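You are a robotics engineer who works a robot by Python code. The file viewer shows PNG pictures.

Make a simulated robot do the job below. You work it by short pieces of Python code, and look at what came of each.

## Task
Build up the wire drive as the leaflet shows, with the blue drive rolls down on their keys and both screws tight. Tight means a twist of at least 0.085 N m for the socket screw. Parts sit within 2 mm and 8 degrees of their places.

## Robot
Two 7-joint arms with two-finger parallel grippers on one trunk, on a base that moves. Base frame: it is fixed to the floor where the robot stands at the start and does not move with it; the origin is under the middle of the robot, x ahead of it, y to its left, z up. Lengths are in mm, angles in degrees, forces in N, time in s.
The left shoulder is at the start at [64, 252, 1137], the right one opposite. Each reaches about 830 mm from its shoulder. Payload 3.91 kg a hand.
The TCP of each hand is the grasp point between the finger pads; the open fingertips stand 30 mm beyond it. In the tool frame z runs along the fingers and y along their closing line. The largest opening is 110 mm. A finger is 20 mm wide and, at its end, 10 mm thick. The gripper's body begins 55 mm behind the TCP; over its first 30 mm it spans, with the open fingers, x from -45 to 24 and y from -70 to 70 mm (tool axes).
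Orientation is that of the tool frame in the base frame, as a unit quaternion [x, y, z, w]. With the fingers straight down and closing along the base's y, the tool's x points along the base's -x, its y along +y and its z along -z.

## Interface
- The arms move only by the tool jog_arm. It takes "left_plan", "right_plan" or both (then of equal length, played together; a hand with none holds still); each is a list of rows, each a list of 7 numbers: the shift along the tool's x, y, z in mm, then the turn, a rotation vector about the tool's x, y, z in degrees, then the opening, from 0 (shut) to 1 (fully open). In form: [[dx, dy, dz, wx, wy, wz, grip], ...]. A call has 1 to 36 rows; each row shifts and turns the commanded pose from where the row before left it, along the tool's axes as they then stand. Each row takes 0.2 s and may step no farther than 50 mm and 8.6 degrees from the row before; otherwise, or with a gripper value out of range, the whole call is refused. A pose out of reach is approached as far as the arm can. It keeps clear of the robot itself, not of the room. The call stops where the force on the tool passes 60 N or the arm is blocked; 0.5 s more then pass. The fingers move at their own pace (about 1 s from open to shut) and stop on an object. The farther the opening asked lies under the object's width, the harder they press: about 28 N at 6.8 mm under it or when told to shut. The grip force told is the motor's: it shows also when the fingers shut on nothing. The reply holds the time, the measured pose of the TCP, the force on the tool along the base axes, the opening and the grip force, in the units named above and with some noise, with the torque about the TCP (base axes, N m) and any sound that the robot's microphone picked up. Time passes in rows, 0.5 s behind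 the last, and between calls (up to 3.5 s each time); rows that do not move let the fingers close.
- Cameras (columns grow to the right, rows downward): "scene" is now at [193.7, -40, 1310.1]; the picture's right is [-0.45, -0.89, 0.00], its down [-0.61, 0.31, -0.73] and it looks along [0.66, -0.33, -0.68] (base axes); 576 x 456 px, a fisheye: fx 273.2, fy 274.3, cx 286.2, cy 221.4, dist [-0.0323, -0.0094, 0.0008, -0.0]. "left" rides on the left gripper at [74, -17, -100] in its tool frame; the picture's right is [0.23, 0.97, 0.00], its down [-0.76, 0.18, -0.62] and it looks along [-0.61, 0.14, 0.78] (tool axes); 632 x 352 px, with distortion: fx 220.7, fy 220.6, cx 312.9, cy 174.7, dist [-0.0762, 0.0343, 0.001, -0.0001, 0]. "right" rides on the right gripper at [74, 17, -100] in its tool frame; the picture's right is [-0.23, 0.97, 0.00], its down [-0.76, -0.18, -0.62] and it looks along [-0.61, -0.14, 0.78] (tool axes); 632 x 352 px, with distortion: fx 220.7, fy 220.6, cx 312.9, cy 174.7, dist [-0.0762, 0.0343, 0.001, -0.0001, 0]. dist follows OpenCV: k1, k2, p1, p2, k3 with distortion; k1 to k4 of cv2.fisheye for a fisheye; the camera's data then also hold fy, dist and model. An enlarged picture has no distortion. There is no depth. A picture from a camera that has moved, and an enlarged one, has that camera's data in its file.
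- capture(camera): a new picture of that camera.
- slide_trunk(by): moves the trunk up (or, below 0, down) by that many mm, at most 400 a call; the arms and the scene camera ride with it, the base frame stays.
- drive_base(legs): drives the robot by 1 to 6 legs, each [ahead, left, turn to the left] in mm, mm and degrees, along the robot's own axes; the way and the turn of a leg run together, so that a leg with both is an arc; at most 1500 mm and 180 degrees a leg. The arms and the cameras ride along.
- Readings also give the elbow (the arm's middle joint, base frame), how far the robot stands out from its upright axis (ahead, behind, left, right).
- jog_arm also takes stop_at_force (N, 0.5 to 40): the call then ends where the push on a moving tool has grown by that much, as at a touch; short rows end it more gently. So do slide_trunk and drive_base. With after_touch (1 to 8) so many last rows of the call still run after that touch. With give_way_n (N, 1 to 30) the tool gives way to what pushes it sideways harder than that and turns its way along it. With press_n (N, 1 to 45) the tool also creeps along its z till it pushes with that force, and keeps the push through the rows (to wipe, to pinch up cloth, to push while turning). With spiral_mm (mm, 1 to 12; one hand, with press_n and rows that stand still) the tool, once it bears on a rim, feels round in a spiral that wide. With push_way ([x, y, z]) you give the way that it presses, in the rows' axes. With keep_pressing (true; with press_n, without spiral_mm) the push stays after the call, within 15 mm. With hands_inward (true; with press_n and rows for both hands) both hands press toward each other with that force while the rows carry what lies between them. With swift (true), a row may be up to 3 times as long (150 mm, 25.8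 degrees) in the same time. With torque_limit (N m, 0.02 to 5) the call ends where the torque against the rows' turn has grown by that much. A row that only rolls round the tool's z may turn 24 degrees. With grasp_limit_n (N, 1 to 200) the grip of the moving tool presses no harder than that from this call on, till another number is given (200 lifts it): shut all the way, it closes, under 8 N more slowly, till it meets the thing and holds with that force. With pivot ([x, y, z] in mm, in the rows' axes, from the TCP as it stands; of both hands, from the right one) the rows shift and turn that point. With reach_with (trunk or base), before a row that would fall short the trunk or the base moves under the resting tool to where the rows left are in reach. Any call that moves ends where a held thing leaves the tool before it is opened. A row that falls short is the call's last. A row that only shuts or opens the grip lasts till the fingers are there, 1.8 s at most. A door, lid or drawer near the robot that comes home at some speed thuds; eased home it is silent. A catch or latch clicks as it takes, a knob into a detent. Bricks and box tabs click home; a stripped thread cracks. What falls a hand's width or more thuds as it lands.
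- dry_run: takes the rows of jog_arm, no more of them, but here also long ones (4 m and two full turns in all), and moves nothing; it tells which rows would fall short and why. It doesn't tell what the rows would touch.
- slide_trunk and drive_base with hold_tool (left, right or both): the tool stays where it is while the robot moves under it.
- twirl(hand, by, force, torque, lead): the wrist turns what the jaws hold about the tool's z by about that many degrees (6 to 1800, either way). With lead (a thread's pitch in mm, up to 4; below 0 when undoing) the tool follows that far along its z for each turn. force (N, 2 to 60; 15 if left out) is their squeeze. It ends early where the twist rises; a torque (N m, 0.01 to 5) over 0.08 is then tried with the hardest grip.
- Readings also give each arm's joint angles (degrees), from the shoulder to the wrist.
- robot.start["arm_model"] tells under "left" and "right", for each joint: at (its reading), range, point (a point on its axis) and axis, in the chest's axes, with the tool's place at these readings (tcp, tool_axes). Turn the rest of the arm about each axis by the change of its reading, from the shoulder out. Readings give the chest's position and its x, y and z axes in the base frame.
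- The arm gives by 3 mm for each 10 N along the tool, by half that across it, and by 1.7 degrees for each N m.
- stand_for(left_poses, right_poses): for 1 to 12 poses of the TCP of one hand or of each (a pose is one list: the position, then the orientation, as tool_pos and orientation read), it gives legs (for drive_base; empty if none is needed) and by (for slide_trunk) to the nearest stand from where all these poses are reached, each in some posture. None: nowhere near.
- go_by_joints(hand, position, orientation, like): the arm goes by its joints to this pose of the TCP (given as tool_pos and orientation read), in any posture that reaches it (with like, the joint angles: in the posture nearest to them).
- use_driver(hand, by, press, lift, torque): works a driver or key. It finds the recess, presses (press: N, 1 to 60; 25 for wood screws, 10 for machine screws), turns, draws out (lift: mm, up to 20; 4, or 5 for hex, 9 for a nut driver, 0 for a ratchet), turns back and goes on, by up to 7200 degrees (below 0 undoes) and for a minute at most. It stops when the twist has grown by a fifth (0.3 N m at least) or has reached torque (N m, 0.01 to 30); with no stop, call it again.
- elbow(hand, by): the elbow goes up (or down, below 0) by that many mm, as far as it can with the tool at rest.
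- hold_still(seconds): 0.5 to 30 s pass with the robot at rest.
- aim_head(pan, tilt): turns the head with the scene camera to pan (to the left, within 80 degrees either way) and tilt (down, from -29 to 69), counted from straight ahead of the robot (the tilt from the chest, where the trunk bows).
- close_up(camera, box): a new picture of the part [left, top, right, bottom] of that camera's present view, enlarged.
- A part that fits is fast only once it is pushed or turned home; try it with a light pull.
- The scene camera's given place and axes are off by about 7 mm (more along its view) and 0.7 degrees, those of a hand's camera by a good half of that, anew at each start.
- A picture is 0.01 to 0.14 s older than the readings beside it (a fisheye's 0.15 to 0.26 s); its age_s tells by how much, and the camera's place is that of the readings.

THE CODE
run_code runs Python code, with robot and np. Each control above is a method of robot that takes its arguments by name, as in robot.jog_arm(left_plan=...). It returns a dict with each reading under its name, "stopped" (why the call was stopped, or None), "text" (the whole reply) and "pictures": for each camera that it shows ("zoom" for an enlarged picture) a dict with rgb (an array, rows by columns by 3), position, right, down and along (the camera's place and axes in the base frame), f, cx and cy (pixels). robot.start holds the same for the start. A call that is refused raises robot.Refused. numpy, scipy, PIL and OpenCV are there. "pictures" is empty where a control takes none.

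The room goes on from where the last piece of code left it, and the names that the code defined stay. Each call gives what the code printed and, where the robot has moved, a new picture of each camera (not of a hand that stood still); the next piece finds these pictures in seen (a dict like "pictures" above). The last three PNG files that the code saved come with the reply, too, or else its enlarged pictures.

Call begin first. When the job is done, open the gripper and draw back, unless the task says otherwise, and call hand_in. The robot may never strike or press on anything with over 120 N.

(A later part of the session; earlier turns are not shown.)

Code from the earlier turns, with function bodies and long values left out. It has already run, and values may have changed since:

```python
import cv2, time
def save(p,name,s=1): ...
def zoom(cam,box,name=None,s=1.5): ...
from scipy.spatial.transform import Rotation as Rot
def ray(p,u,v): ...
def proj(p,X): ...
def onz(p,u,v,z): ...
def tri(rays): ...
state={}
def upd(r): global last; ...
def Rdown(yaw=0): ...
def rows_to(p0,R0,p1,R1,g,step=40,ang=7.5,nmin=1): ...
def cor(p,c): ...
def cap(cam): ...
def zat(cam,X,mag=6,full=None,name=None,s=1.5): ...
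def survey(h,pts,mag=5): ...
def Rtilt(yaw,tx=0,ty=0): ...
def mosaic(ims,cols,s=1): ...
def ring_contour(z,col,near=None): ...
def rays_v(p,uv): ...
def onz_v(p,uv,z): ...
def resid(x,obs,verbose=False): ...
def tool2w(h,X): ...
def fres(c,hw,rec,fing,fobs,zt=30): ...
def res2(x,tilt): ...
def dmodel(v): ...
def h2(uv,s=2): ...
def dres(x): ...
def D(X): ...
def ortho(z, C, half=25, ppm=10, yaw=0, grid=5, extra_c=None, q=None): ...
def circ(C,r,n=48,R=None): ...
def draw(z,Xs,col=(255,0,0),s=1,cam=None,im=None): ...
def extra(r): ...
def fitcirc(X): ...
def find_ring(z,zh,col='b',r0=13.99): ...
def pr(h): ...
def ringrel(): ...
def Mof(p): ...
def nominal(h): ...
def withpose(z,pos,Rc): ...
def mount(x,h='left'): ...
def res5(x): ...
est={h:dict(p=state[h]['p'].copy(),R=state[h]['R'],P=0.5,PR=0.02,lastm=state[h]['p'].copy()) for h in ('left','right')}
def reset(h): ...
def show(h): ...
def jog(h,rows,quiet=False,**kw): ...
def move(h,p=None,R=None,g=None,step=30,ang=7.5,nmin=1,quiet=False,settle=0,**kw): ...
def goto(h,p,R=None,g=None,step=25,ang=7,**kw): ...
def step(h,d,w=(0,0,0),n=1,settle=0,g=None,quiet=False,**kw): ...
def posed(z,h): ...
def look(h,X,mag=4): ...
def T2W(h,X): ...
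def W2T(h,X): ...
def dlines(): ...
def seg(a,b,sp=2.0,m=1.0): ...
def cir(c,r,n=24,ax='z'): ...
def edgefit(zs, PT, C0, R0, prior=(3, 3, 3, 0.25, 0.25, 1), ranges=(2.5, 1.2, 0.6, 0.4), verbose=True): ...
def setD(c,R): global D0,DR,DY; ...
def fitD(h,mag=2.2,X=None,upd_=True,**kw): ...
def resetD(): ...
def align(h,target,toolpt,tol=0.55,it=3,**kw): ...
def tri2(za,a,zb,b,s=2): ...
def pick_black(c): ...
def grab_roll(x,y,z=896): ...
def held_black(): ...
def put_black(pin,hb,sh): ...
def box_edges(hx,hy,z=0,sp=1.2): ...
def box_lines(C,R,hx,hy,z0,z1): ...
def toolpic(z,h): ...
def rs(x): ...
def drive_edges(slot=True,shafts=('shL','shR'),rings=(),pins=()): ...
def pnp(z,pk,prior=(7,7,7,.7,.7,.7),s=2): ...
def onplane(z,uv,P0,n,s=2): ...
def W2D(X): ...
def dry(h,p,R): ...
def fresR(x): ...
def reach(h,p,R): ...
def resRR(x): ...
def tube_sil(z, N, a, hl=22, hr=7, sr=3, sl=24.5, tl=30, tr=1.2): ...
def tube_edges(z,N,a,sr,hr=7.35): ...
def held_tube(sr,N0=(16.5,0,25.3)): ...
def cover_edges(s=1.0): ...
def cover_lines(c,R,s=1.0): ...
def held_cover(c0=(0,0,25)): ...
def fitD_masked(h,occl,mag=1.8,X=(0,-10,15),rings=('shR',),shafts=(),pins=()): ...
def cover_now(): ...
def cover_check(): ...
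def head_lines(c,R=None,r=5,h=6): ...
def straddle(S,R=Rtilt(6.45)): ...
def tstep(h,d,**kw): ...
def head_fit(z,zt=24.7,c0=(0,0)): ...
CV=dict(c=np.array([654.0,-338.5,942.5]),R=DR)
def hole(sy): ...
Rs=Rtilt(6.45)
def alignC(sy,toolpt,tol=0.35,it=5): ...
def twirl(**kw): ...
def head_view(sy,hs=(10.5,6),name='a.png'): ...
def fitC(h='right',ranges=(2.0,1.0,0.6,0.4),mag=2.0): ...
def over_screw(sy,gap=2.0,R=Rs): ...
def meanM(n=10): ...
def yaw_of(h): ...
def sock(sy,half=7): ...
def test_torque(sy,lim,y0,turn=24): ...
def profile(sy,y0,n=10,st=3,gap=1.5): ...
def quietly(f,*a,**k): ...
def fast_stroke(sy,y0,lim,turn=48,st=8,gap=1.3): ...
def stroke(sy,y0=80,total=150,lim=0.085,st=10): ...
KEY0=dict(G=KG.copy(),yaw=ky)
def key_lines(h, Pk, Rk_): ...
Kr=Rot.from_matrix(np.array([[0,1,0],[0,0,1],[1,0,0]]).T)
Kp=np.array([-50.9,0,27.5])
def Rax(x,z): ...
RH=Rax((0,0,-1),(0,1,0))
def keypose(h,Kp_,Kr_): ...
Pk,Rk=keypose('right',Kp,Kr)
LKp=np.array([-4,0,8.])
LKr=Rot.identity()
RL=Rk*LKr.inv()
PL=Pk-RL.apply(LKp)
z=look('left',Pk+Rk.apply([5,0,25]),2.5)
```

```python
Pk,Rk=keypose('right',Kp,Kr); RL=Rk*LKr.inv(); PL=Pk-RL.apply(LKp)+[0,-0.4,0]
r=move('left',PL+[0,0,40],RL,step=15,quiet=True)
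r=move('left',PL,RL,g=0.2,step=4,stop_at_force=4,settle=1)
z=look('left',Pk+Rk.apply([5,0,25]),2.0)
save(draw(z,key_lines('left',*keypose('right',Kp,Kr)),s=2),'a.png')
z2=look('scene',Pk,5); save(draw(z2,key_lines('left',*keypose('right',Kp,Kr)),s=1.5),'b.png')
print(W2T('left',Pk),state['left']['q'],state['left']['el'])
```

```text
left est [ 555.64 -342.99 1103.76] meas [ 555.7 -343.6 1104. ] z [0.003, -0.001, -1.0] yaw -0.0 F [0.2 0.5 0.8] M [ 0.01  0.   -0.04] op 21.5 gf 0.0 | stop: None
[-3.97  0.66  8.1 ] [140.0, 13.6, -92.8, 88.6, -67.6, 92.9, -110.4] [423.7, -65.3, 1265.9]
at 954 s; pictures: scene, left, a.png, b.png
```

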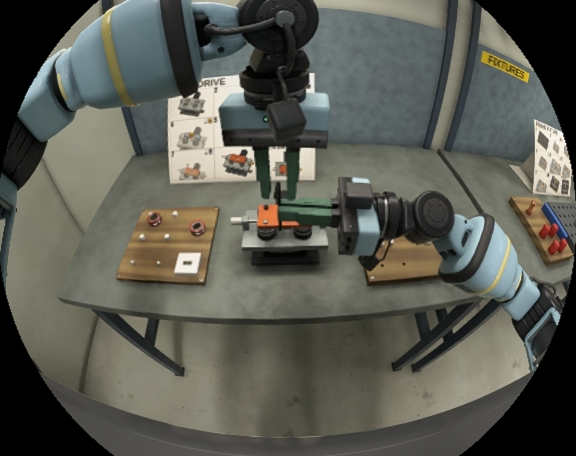

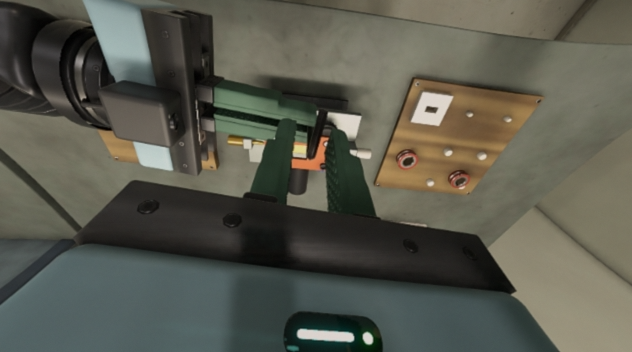

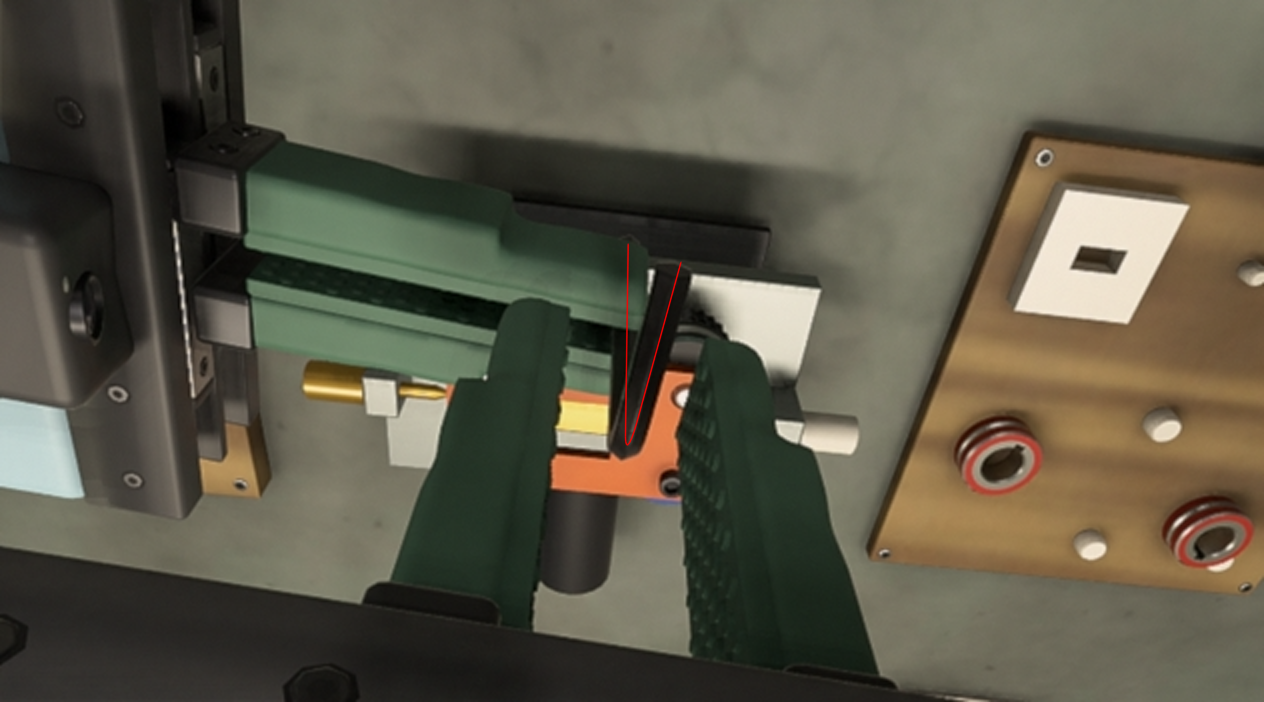

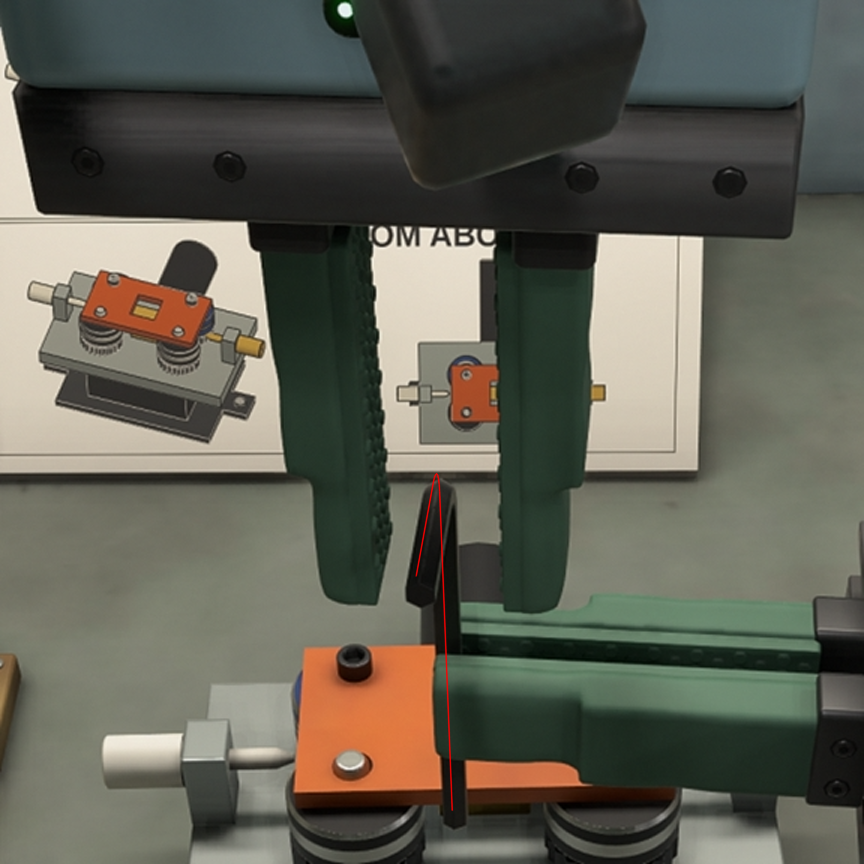

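```python
r=move('left',est['left']['p']+[0,0.3,-4],RL,g=0.12,step=2,stop_at_force=4,settle=1)
r=jog('left',[[0,0,0,0,0,0,0.0]]*4); show('right')
Pk,Rk=keypose('right',Kp,Kr)
z=look('left',Pk+Rk.apply([5,0,25]),2.5)
save(draw(z,key_lines('left',Pk,Rk),s=2),'a.png')
z2=look('right',T2W('right',[-5,0,28]),2.2); save(draw(z2,key_lines('left',Pk,Rk),s=2),'b.png')
print(W2T('left',Pk))
```

```text
left est [ 555.28 -342.55 1099.54] meas [ 554.1 -342.1 1098.8] z [0.003, -0.001, -1.0] yaw 0.2 F [ 0.6 -0.2  0.8] M [ 0.   -0.02  0.01] op 13.9 gf 0.1 | stop: None
left est [ 555.28 -342.55 1099.54] meas [ 554.1 -342.4 1098.9] z [0.003, -0.001, -1.0] yaw 0.2 F [ 0.04 -0.06  0.01] M [-0.04 -0.02 -0.01] op 4.6 gf 27.9 | stop: None
right est [ 559.75 -369.79 1044.75] meas [ 560.5 -370.4 1044. ] z [-0.001, 1.0, 0.001] yaw 90.1 F [ 0.08 -0.04 -0.19] M [ 0.06 -0.04  0.01] op 4.7 gf 28.1 | stop: None
[-4.34  0.21  3.87]
at 957 s; pictures: scene, right, left, a.png, b.png
```

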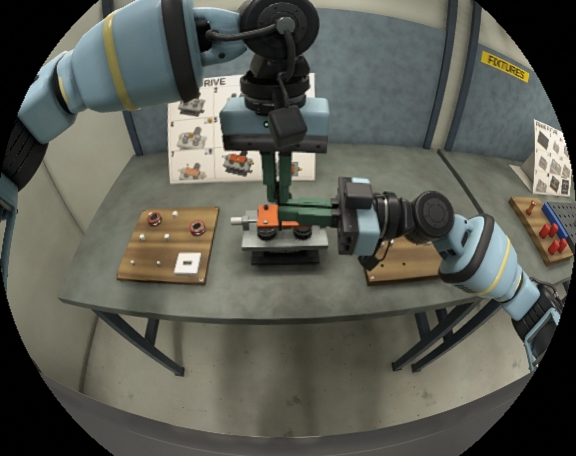

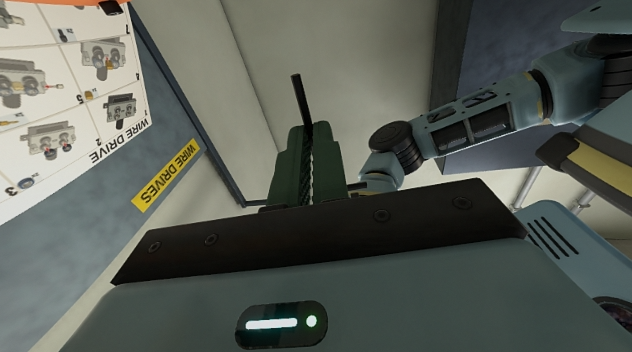

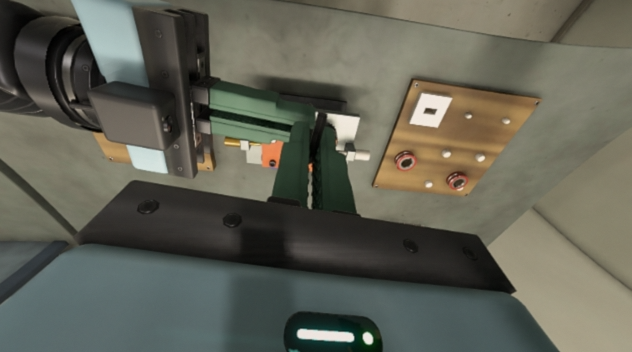

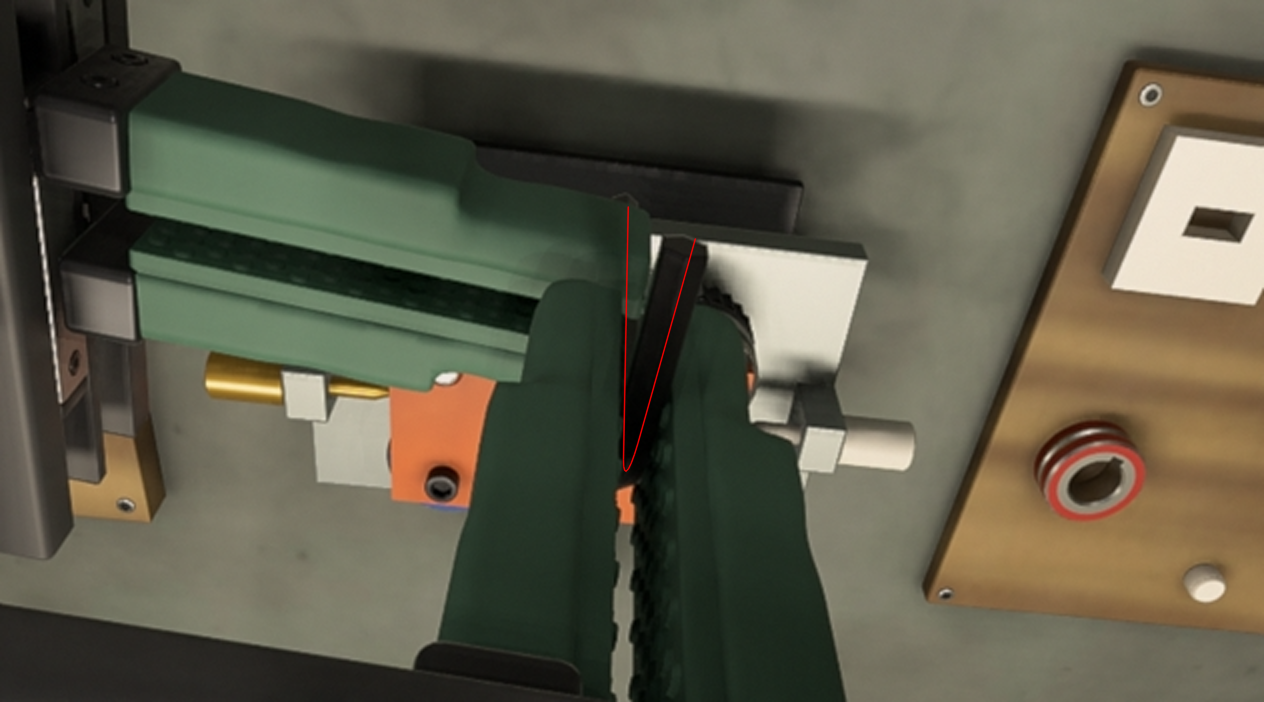

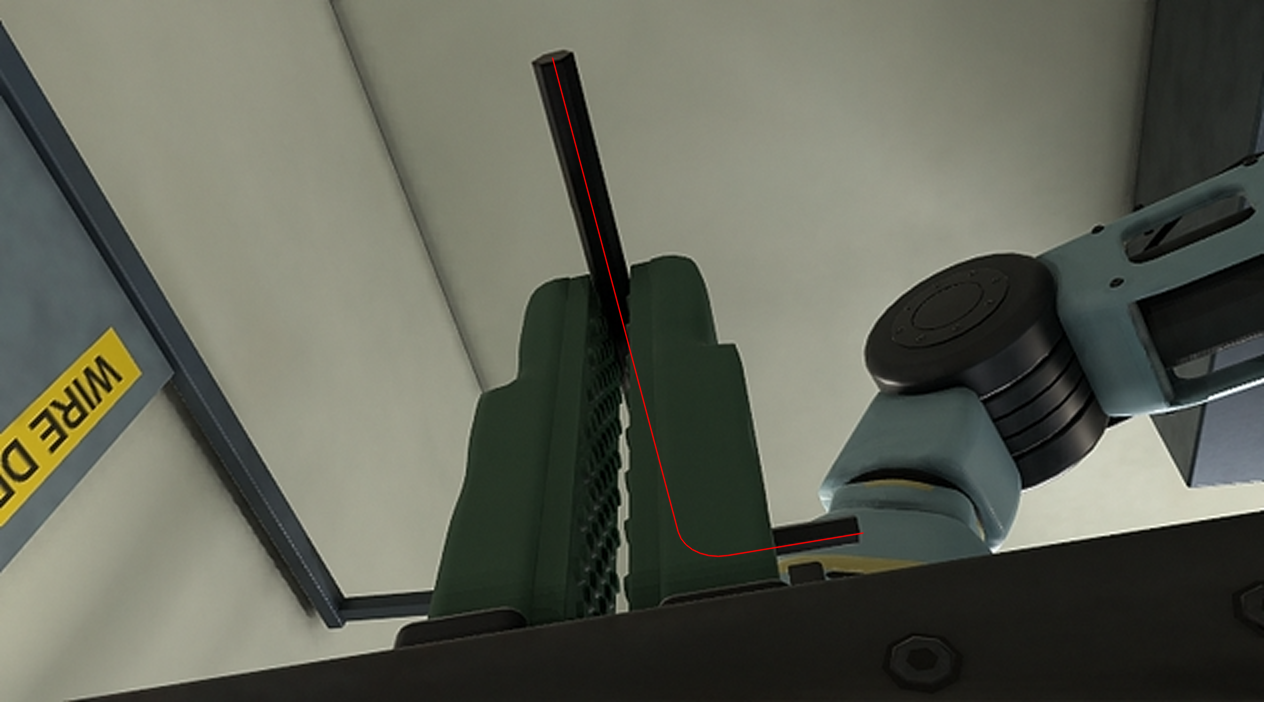

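```python
HO=dict(Lp=est['left']['p'].copy(),LR=est['left']['R'],Rp=est['right']['p'].copy(),RR=est['right']['R'])
LKp=np.array([-4.0,0,3.9]); LKr=Rot.identity()
r=jog('right',[[0,0,0,0,0,0,0.25]]*3)
r=move('right',est['right']['p']+[0,-40,0],step=10,settle=1)
Pk,Rk=keypose('left',LKp,LKr)
z=look('left',Pk+Rk.apply([5,0,45]),4)
save(draw(z,key_lines('left',Pk,Rk),s=2),'a.png')
z2=look('right',Pk+Rk.apply([5,0,50]),2.2); save(draw(z2,key_lines('left',Pk,Rk),s=2),'b.png')
```

```text
right est [ 559.97 -369.97 1044.53] meas [ 560.5 -370.4 1044. ] z [-0.001, 1.0, 0.001] yaw 90.1 F [-0.04 -0.29 -0.19] M [ 0.02 -0.01 -0.01] op 27.7 gf 0.1 | stop: None
right est [ 560.14 -410.2  1044.16] meas [ 560.6 -410.8 1043.2] z [-0.002, 1.0, 0.001] yaw 90.1 F [-0.4 -0.9 -0.2] M [0.   0.01 0.  ] op 27.7 gf 0.1 | stop: None
at 959 s; pictures: scene, right, a.png, b.png
```

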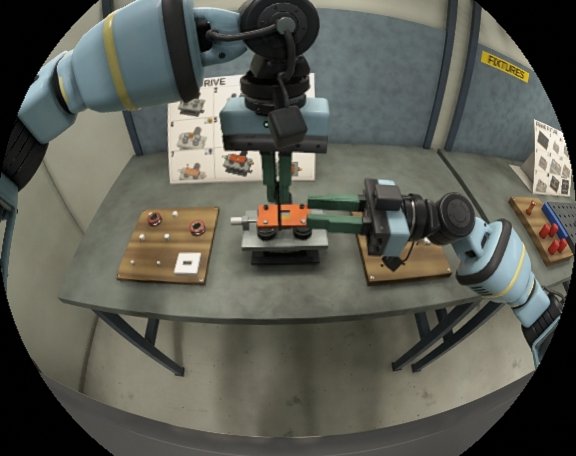

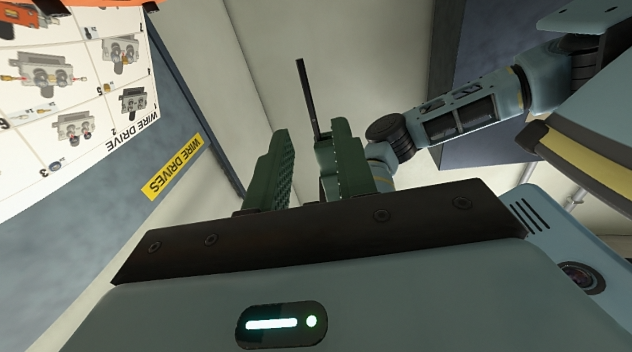

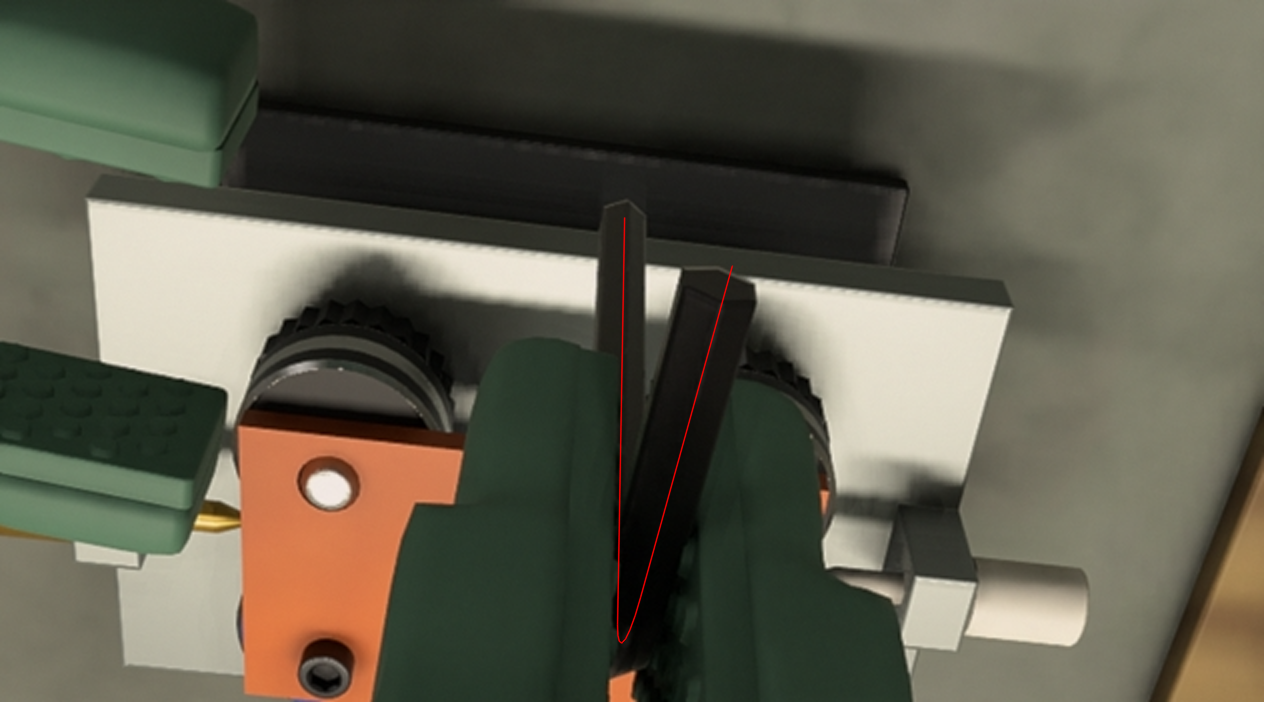

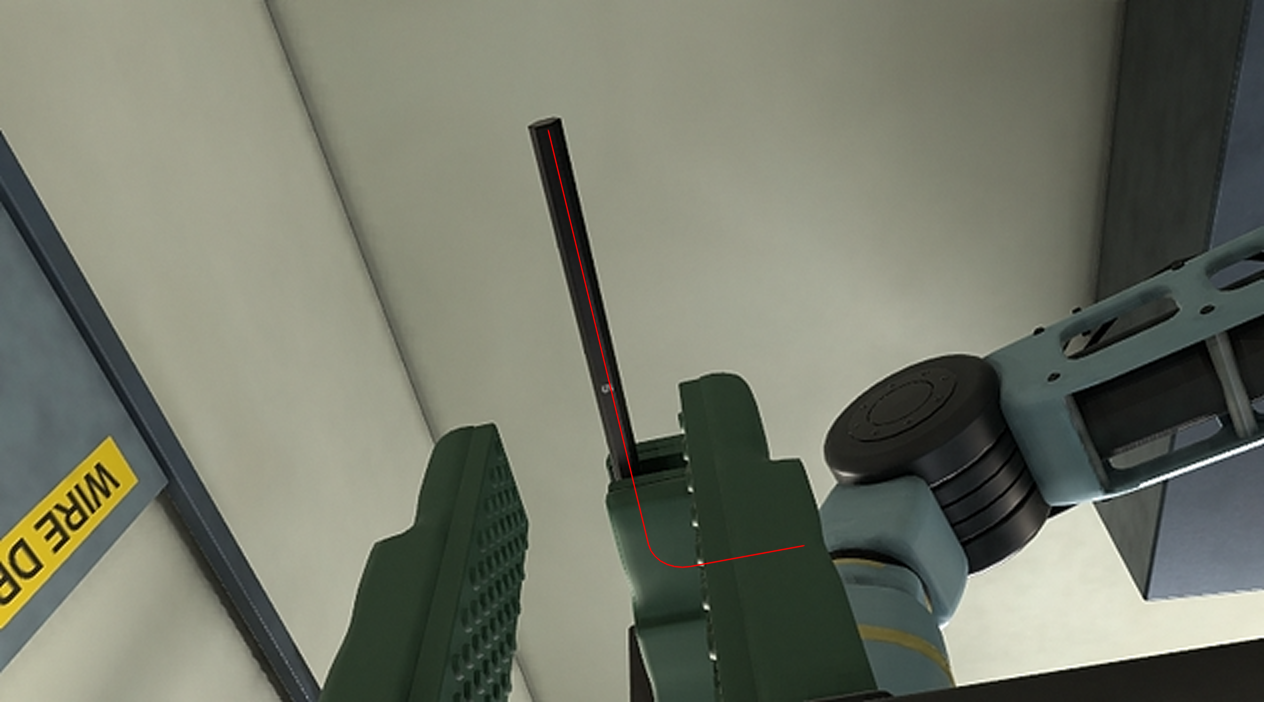

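```python
r=move('right',np.array([560,-600,1050.]),step=20)
TIP=np.array([-4.0,-0.2,97.3])
def tipW(): return T2W('left',TIP)
def tip_to(X,R,**kw): return goto('left',np.array(X,float)-R.apply(TIP),R,**kw)
R66=Rtilt(66.45)
X=(hole(1)+hole(-1))/2+[-15,0,40]
print(reach('left',X-Rs.apply(TIP),Rs))
r=tip_to(X,Rs,step=15)
def sockL(sy,half=7,h='left'):
    z=look(h,hole(sy)+[0,0,5.6],6); im=ortho(z,hole(sy)+[0,0,5.6],half,24,6.45,grid=0)
    return (255*(im/255.)**0.5).astype(np.uint8)
z=fitC('left',mag=3); print(CV['c'],CV['R'].as_euler('xyz',degrees=True))
save(draw(z,[circ(hole(s)+[0,0,5.6],4.8) for s in (1,-1)]+key_lines('left',*keypose('left',LKp,LKr)),s=2),'a.png')
save(mosaic([sockL(1),sockL(-1)],2,1.5),'b.png')
print(state['left']['q'],state['left']['el'])
```

```text
right est [ 560.19 -599.61 1049.55] meas [ 560.3 -599.4 1049.3] z [-0.003, 1.0, 0.002] yaw 90.2 F [-0.5  0.1  0.4] M [0.01 0.04 0.04] op 27.7 gf 0.0 | stop: None
True
left est [ 654.06 -335.89 1079.95] meas [ 655.3 -335.5 1080. ] z [-0.002, 0.001, -1.0] yaw 6.4 F [ 1.  -0.2  0.2] M [0.05 0.01 0.  ] op 4.6 gf 27.8 | stop: None
fit [ 0.4  -0.09 -0.7  -0.02  0.47 -0.1 ] n 178 med 0.049
[ 654.33 -338.08  941.93] [0.03 0.46 6.35]
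[134.4, 4.4, -95.8, 61.3, -72.4, 94.9, -122.2] [437.6, -117.3, 1236.2]
at 964 s; pictures: scene, right, left, a.png, b.png
```

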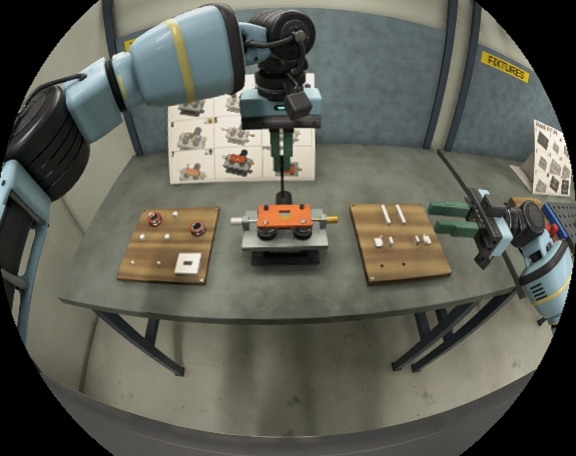

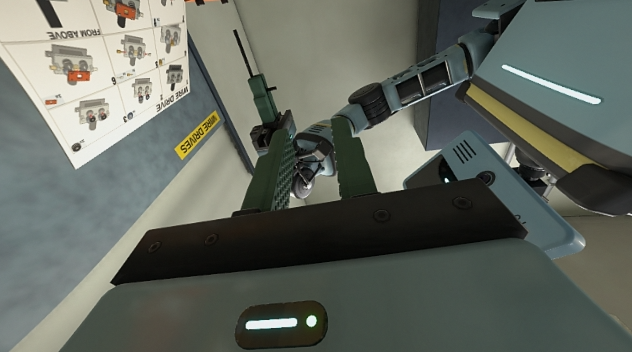

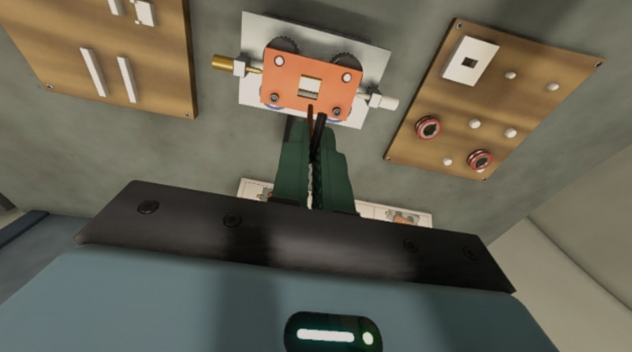

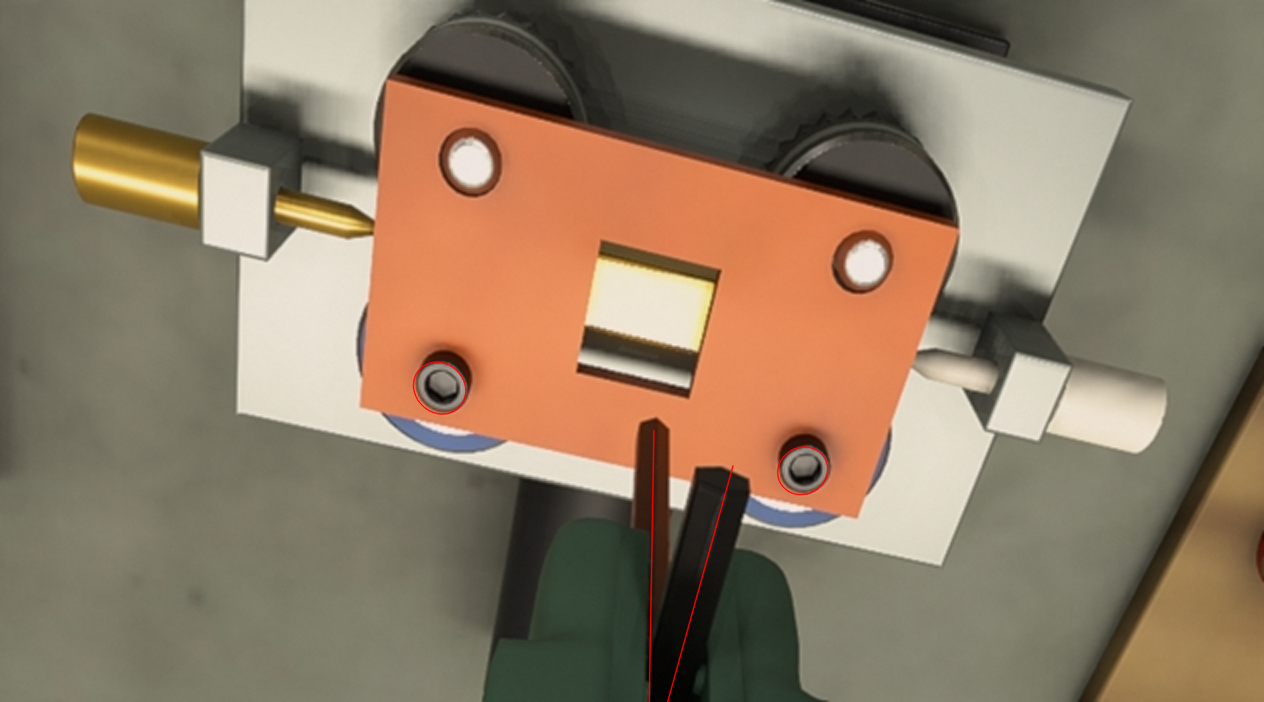

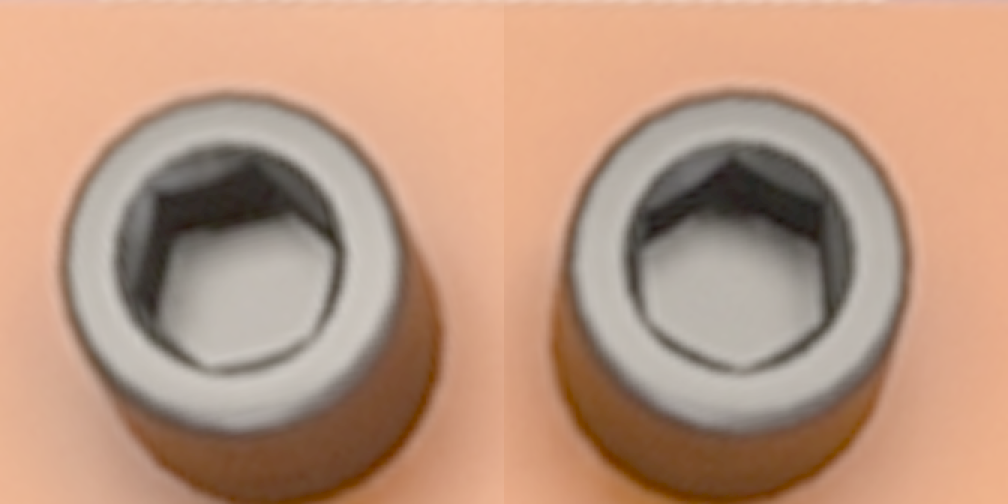

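```python
SOCK={1:hole(1)+Rs.apply([-0.17,0.55,5.6]),-1:hole(-1)+Rs.apply([-0.17,0.39,5.6])}
print(SOCK)
Rr=Rtilt(68)
print(reach('left',SOCK[-1]+[0,0,20]-Rr.apply(TIP),Rr))
r=tip_to(SOCK[-1]+[0,0,20],Rr,step=10,ang=6)
r=tip_to(SOCK[-1]+[0,0,6],Rr,step=4,stop_at_force=4)
def hexL(zt=97.3):
    a=np.radians(np.arange(7)*60.); return np.array([T2W('left',[TIP[0]+2.89*np.cos(t),TIP[1]+2.89*np.sin(t),zt]) for t in a])
def keyview(sy,name='a.png'):
    z=look('left',SOCK[sy],6)
    im=draw(z,[circ(SOCK[sy],4.8),circ(SOCK[sy],3.2)],s=3); im=draw(z,[hexL()],col=(0,255,0),s=3,im=im)
    u,v=((proj(z,SOCK[sy])[0]+.5)*3).astype(int); 
    im=im[max(v-260,0):v+340,max(u-350,0):u+350]
    z2=look('scene',SOCK[sy]+[0,0,3],6); im2=cv2.resize(z2['rgb'],None,fx=3,fy=3,interpolation=cv2.INTER_CUBIC); c=im2.shape[0]//2
    save(mosaic([im,im2[c-300:c+300,c-300:c+300]],2),name); return z
z=keyview(-1); print(tipW()-SOCK[-1]); print(state['left']['q'],state['left']['el'])
```

```text
{1: array([ 669.15, -300.66,  936.2 ]), -1: array([ 676.91, -370.39,  936.16])}
True
left est [ 674.87 -374.09 1053.94] meas [ 674.3 -374.2 1054.7] z [0.001, 0.001, -1.0] yaw 68.1 F [-0.6 -0.3  0.1] M [-0.01  0.01 -0.03] op 4.6 gf 28.1 | stop: None
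    ["stopped in row 4 (left hand): the force on the tool changed by as much as was asked; the commanded pose now lies on the row's line, as far along as the tool got"]
left est [ 674.9 -374.7 1046.6] meas [ 674.9 -374.7 1046.6] z [0.002, 0.001, -1.0] yaw 68.2 F [ 0.3 -0.1 -0.4] M [ 0.   -0.06  0.02] op 4.6 gf 27.9 | stop: stopped in row 4 (left hand): the force on the tool changed by as much as was asked; the commanded pose now lies on the row's line, as far along as the tool got
[-0.18 -0.56 13.15]
[134.5, -4.9, -103.4, 49.2, -67.3, 90.4, -65.1] [444.8, -170.8, 1224.8]
at 968 s; pictures: scene, left, a.png
```

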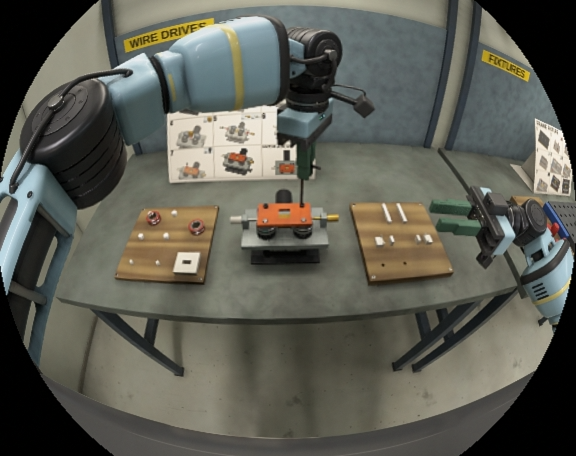

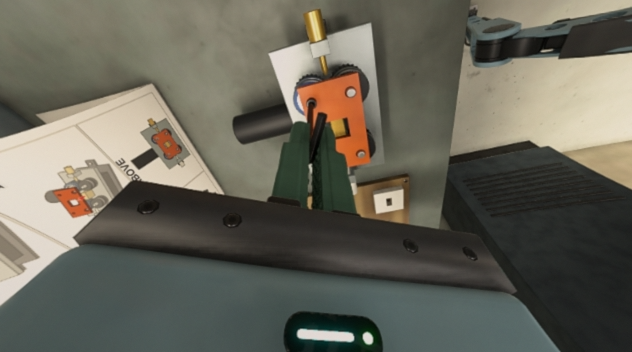

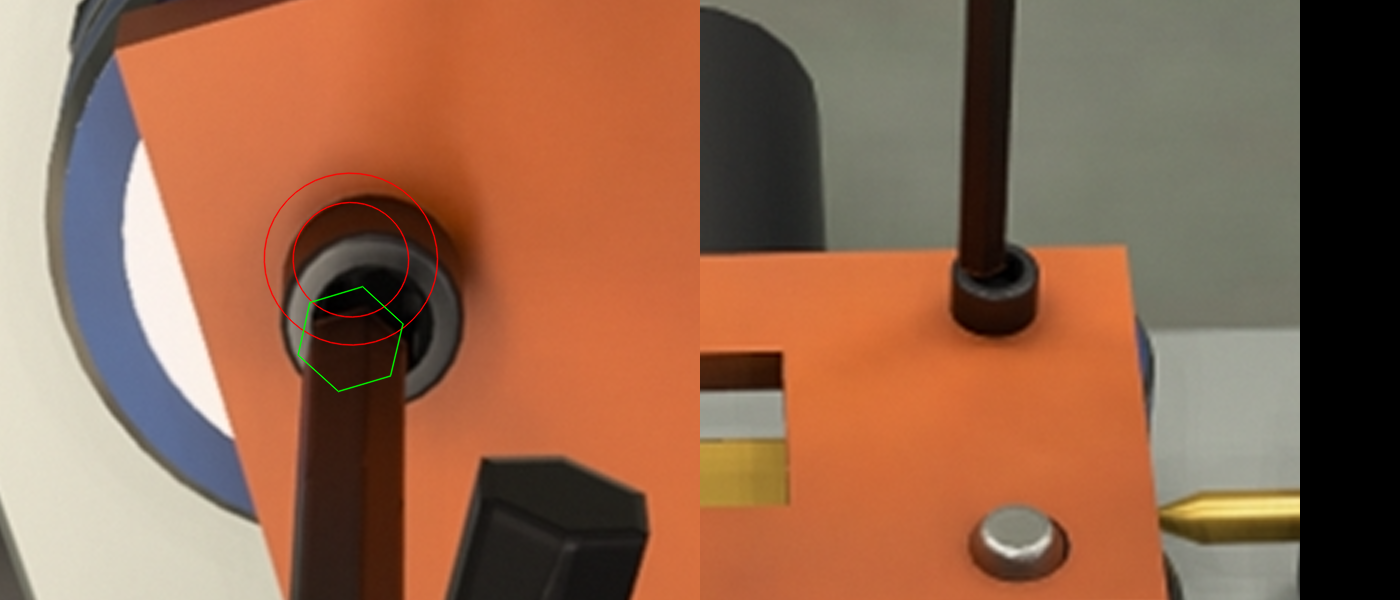

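```python
r=step('left',[0,0,7],n=2,settle=1)
z=fitC('left',mag=3); print(CV['c'],CV['R'].as_euler('xyz',degrees=True))
RZ=Rot.from_euler('z',6.45,degrees=True)
def setsock():
    SOCK[1]=hole(1)+RZ.apply([-0.17,0.55,5.6]); SOCK[-1]=hole(-1)+RZ.apply([-0.17,0.39,5.6])
setsock(); print(SOCK)
z=keyview(-1); print(tipW()-SOCK[-1])
z=look('left',T2W('left',[5,0,45]),4)
save(draw(z,key_lines('left',*keypose('left',LKp,LKr)),s=2),'b.png')
```

```text
left est [ 674.9  -374.09 1053.3 ] meas [ 674.9 -373.5 1053. ] z [0.002, 0.001, -1.0] yaw 68.2 F [0.  0.4 0.3] M [-0.02  0.   -0.01] op 4.6 gf 28.1 | stop: None
fit [-0.63 -0.21  0.4  -0.04 -0.01 -0.  ] n 142 med 0.047
[ 653.7  -338.28  942.32] [-0.04 -0.    6.45]
{1: array([ 668.12, -300.88,  947.9 ]), -1: array([ 675.99, -370.59,  947.95])}
[0.74 0.25 8.05]
at 969 s; pictures: scene, left, a.png, b.png
```

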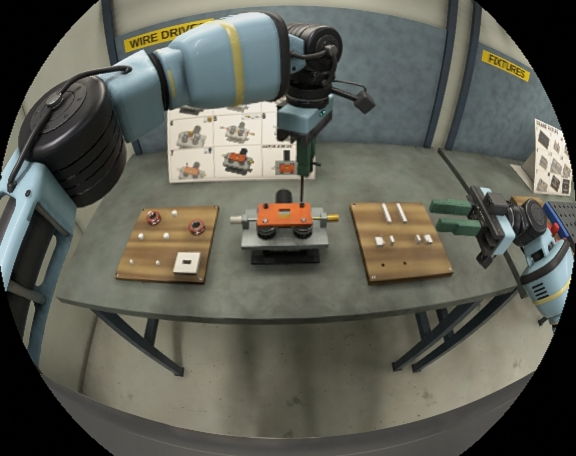

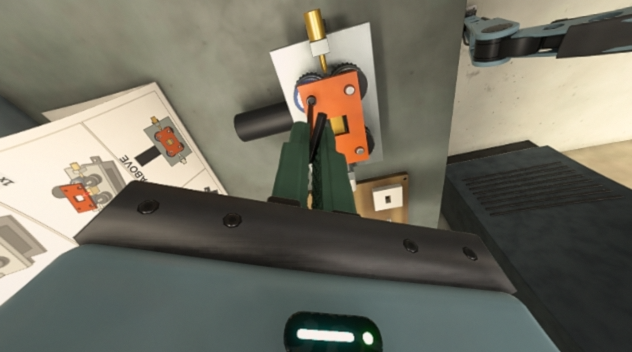

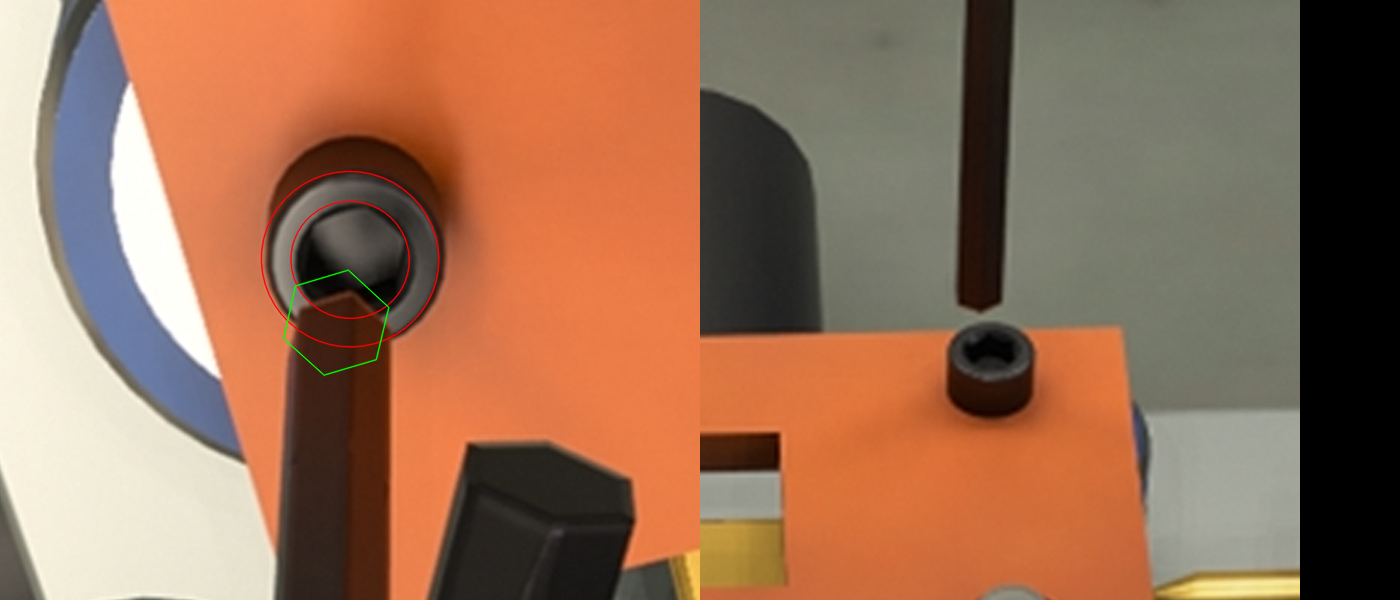

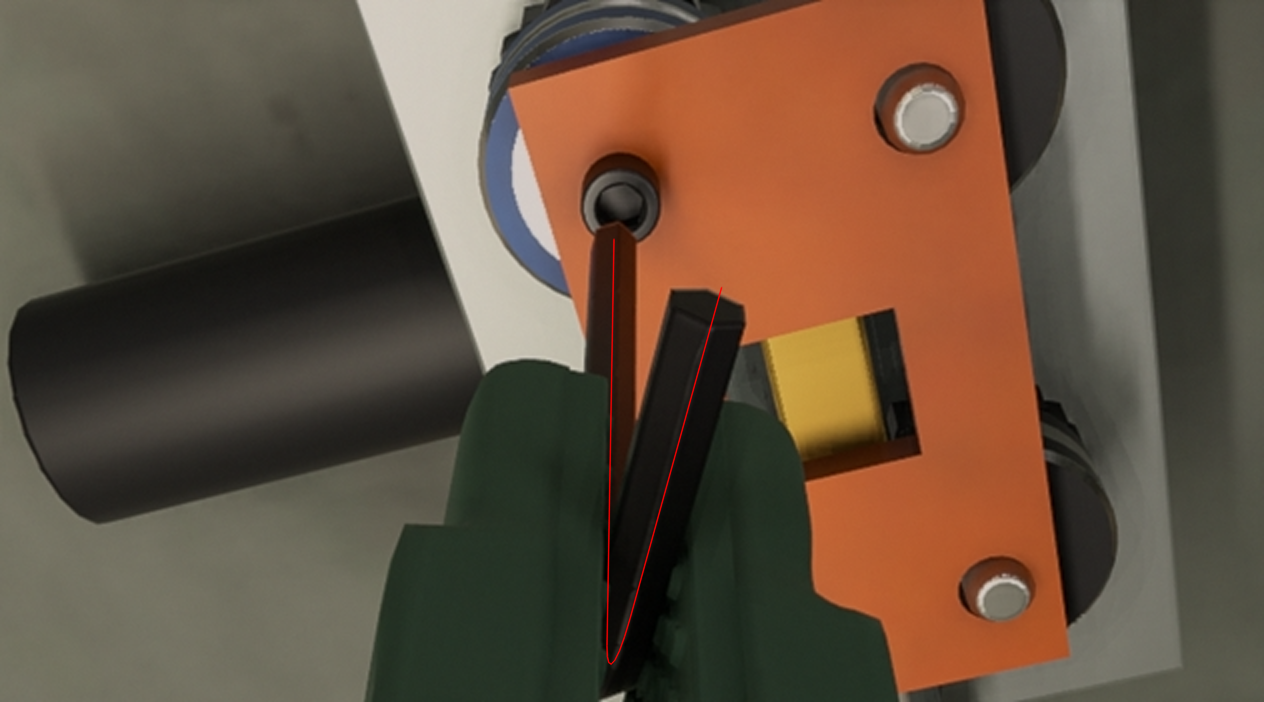

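```python
TIP=np.array([-5.1,-0.1,97.3]); LKp=np.array([-4.6,0,4.3])
SOCK[-1]=SOCK[-1]+[-0.42,0.06,0]
print(tipW()-SOCK[-1])
r=tip_to(SOCK[-1]+[0,0,2.5],Rr,step=2,stop_at_force=3)
z=keyview(-1); print(tipW()-SOCK[-1])
```

```text
[1.47 1.25 8.06]
left est [ 673.57 -375.23 1047.75] meas [ 673.8 -375.9 1048. ] z [0.0, -0.0, -1.0] yaw 68.0 F [-0.1 -0.5 -0.5] M [ 0.01  0.04 -0.04] op 4.6 gf 27.6 | stop: None
[0.  0.  2.5]
at 971 s; pictures: scene, left, a.png
```

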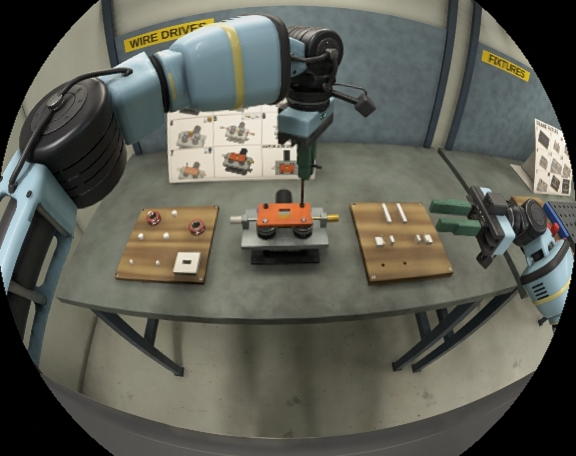

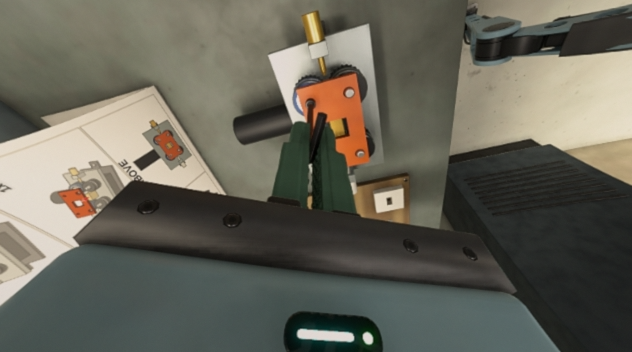

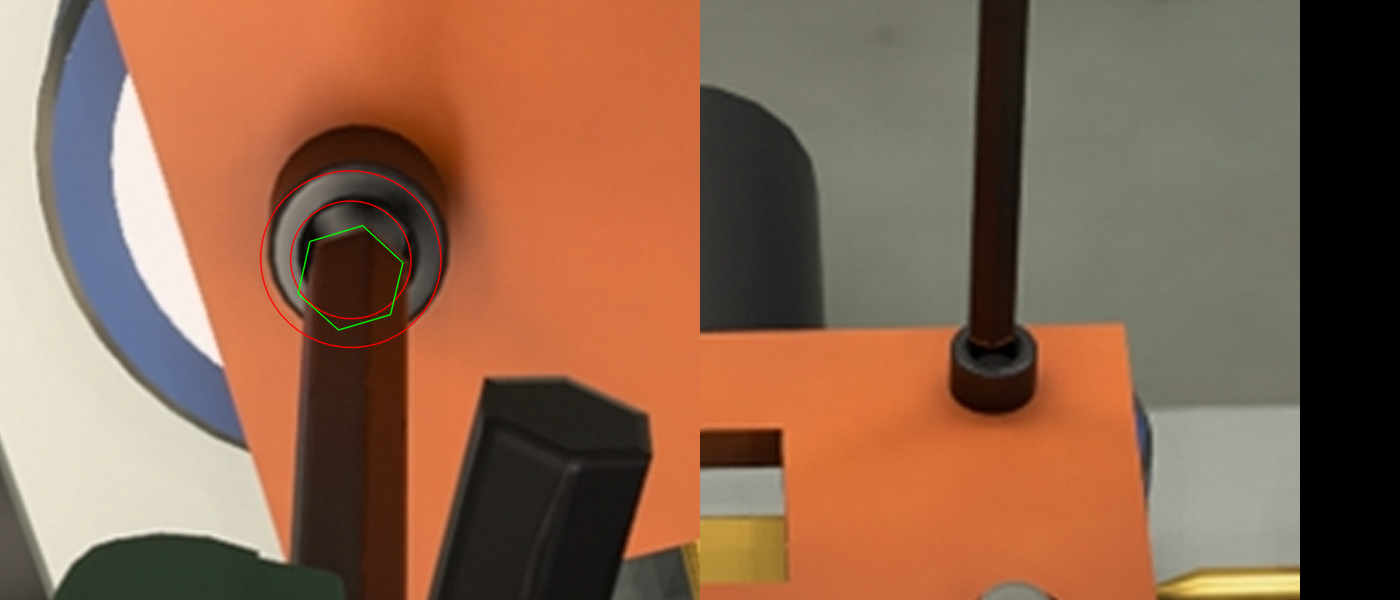

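```python
r=jog('left',[[0.1,0.05,1,0,0,0,0.0]]*2+[[0,0,1,0,0,0,0.0]]*6,stop_at_force=3)
z=keyview(-1); print(tipW()-SOCK[-1])
```

```text
left est [ 674.5 -375.2 1042.8] meas [ 674.5 -375.2 1042.8] z [0.001, 0.003, -1.0] yaw 67.7 F [ 0.3 -0.4  0.6] M [ 0.06 -0.03 -0.01] op 4.6 gf 28.1 | stop: stopped in row 8 (left hand): the force on the tool changed by as much as was asked; the commanded pose now lies on the row's line, as far along as the tool got
    ["stopped in row 8 (left hand): the force on the tool changed by as much as was asked; the commanded pose now lies on the row's line, as far along as the tool got"]
[ 1.    0.29 -2.44]
at 973 s; pictures: scene, left, a.png
```

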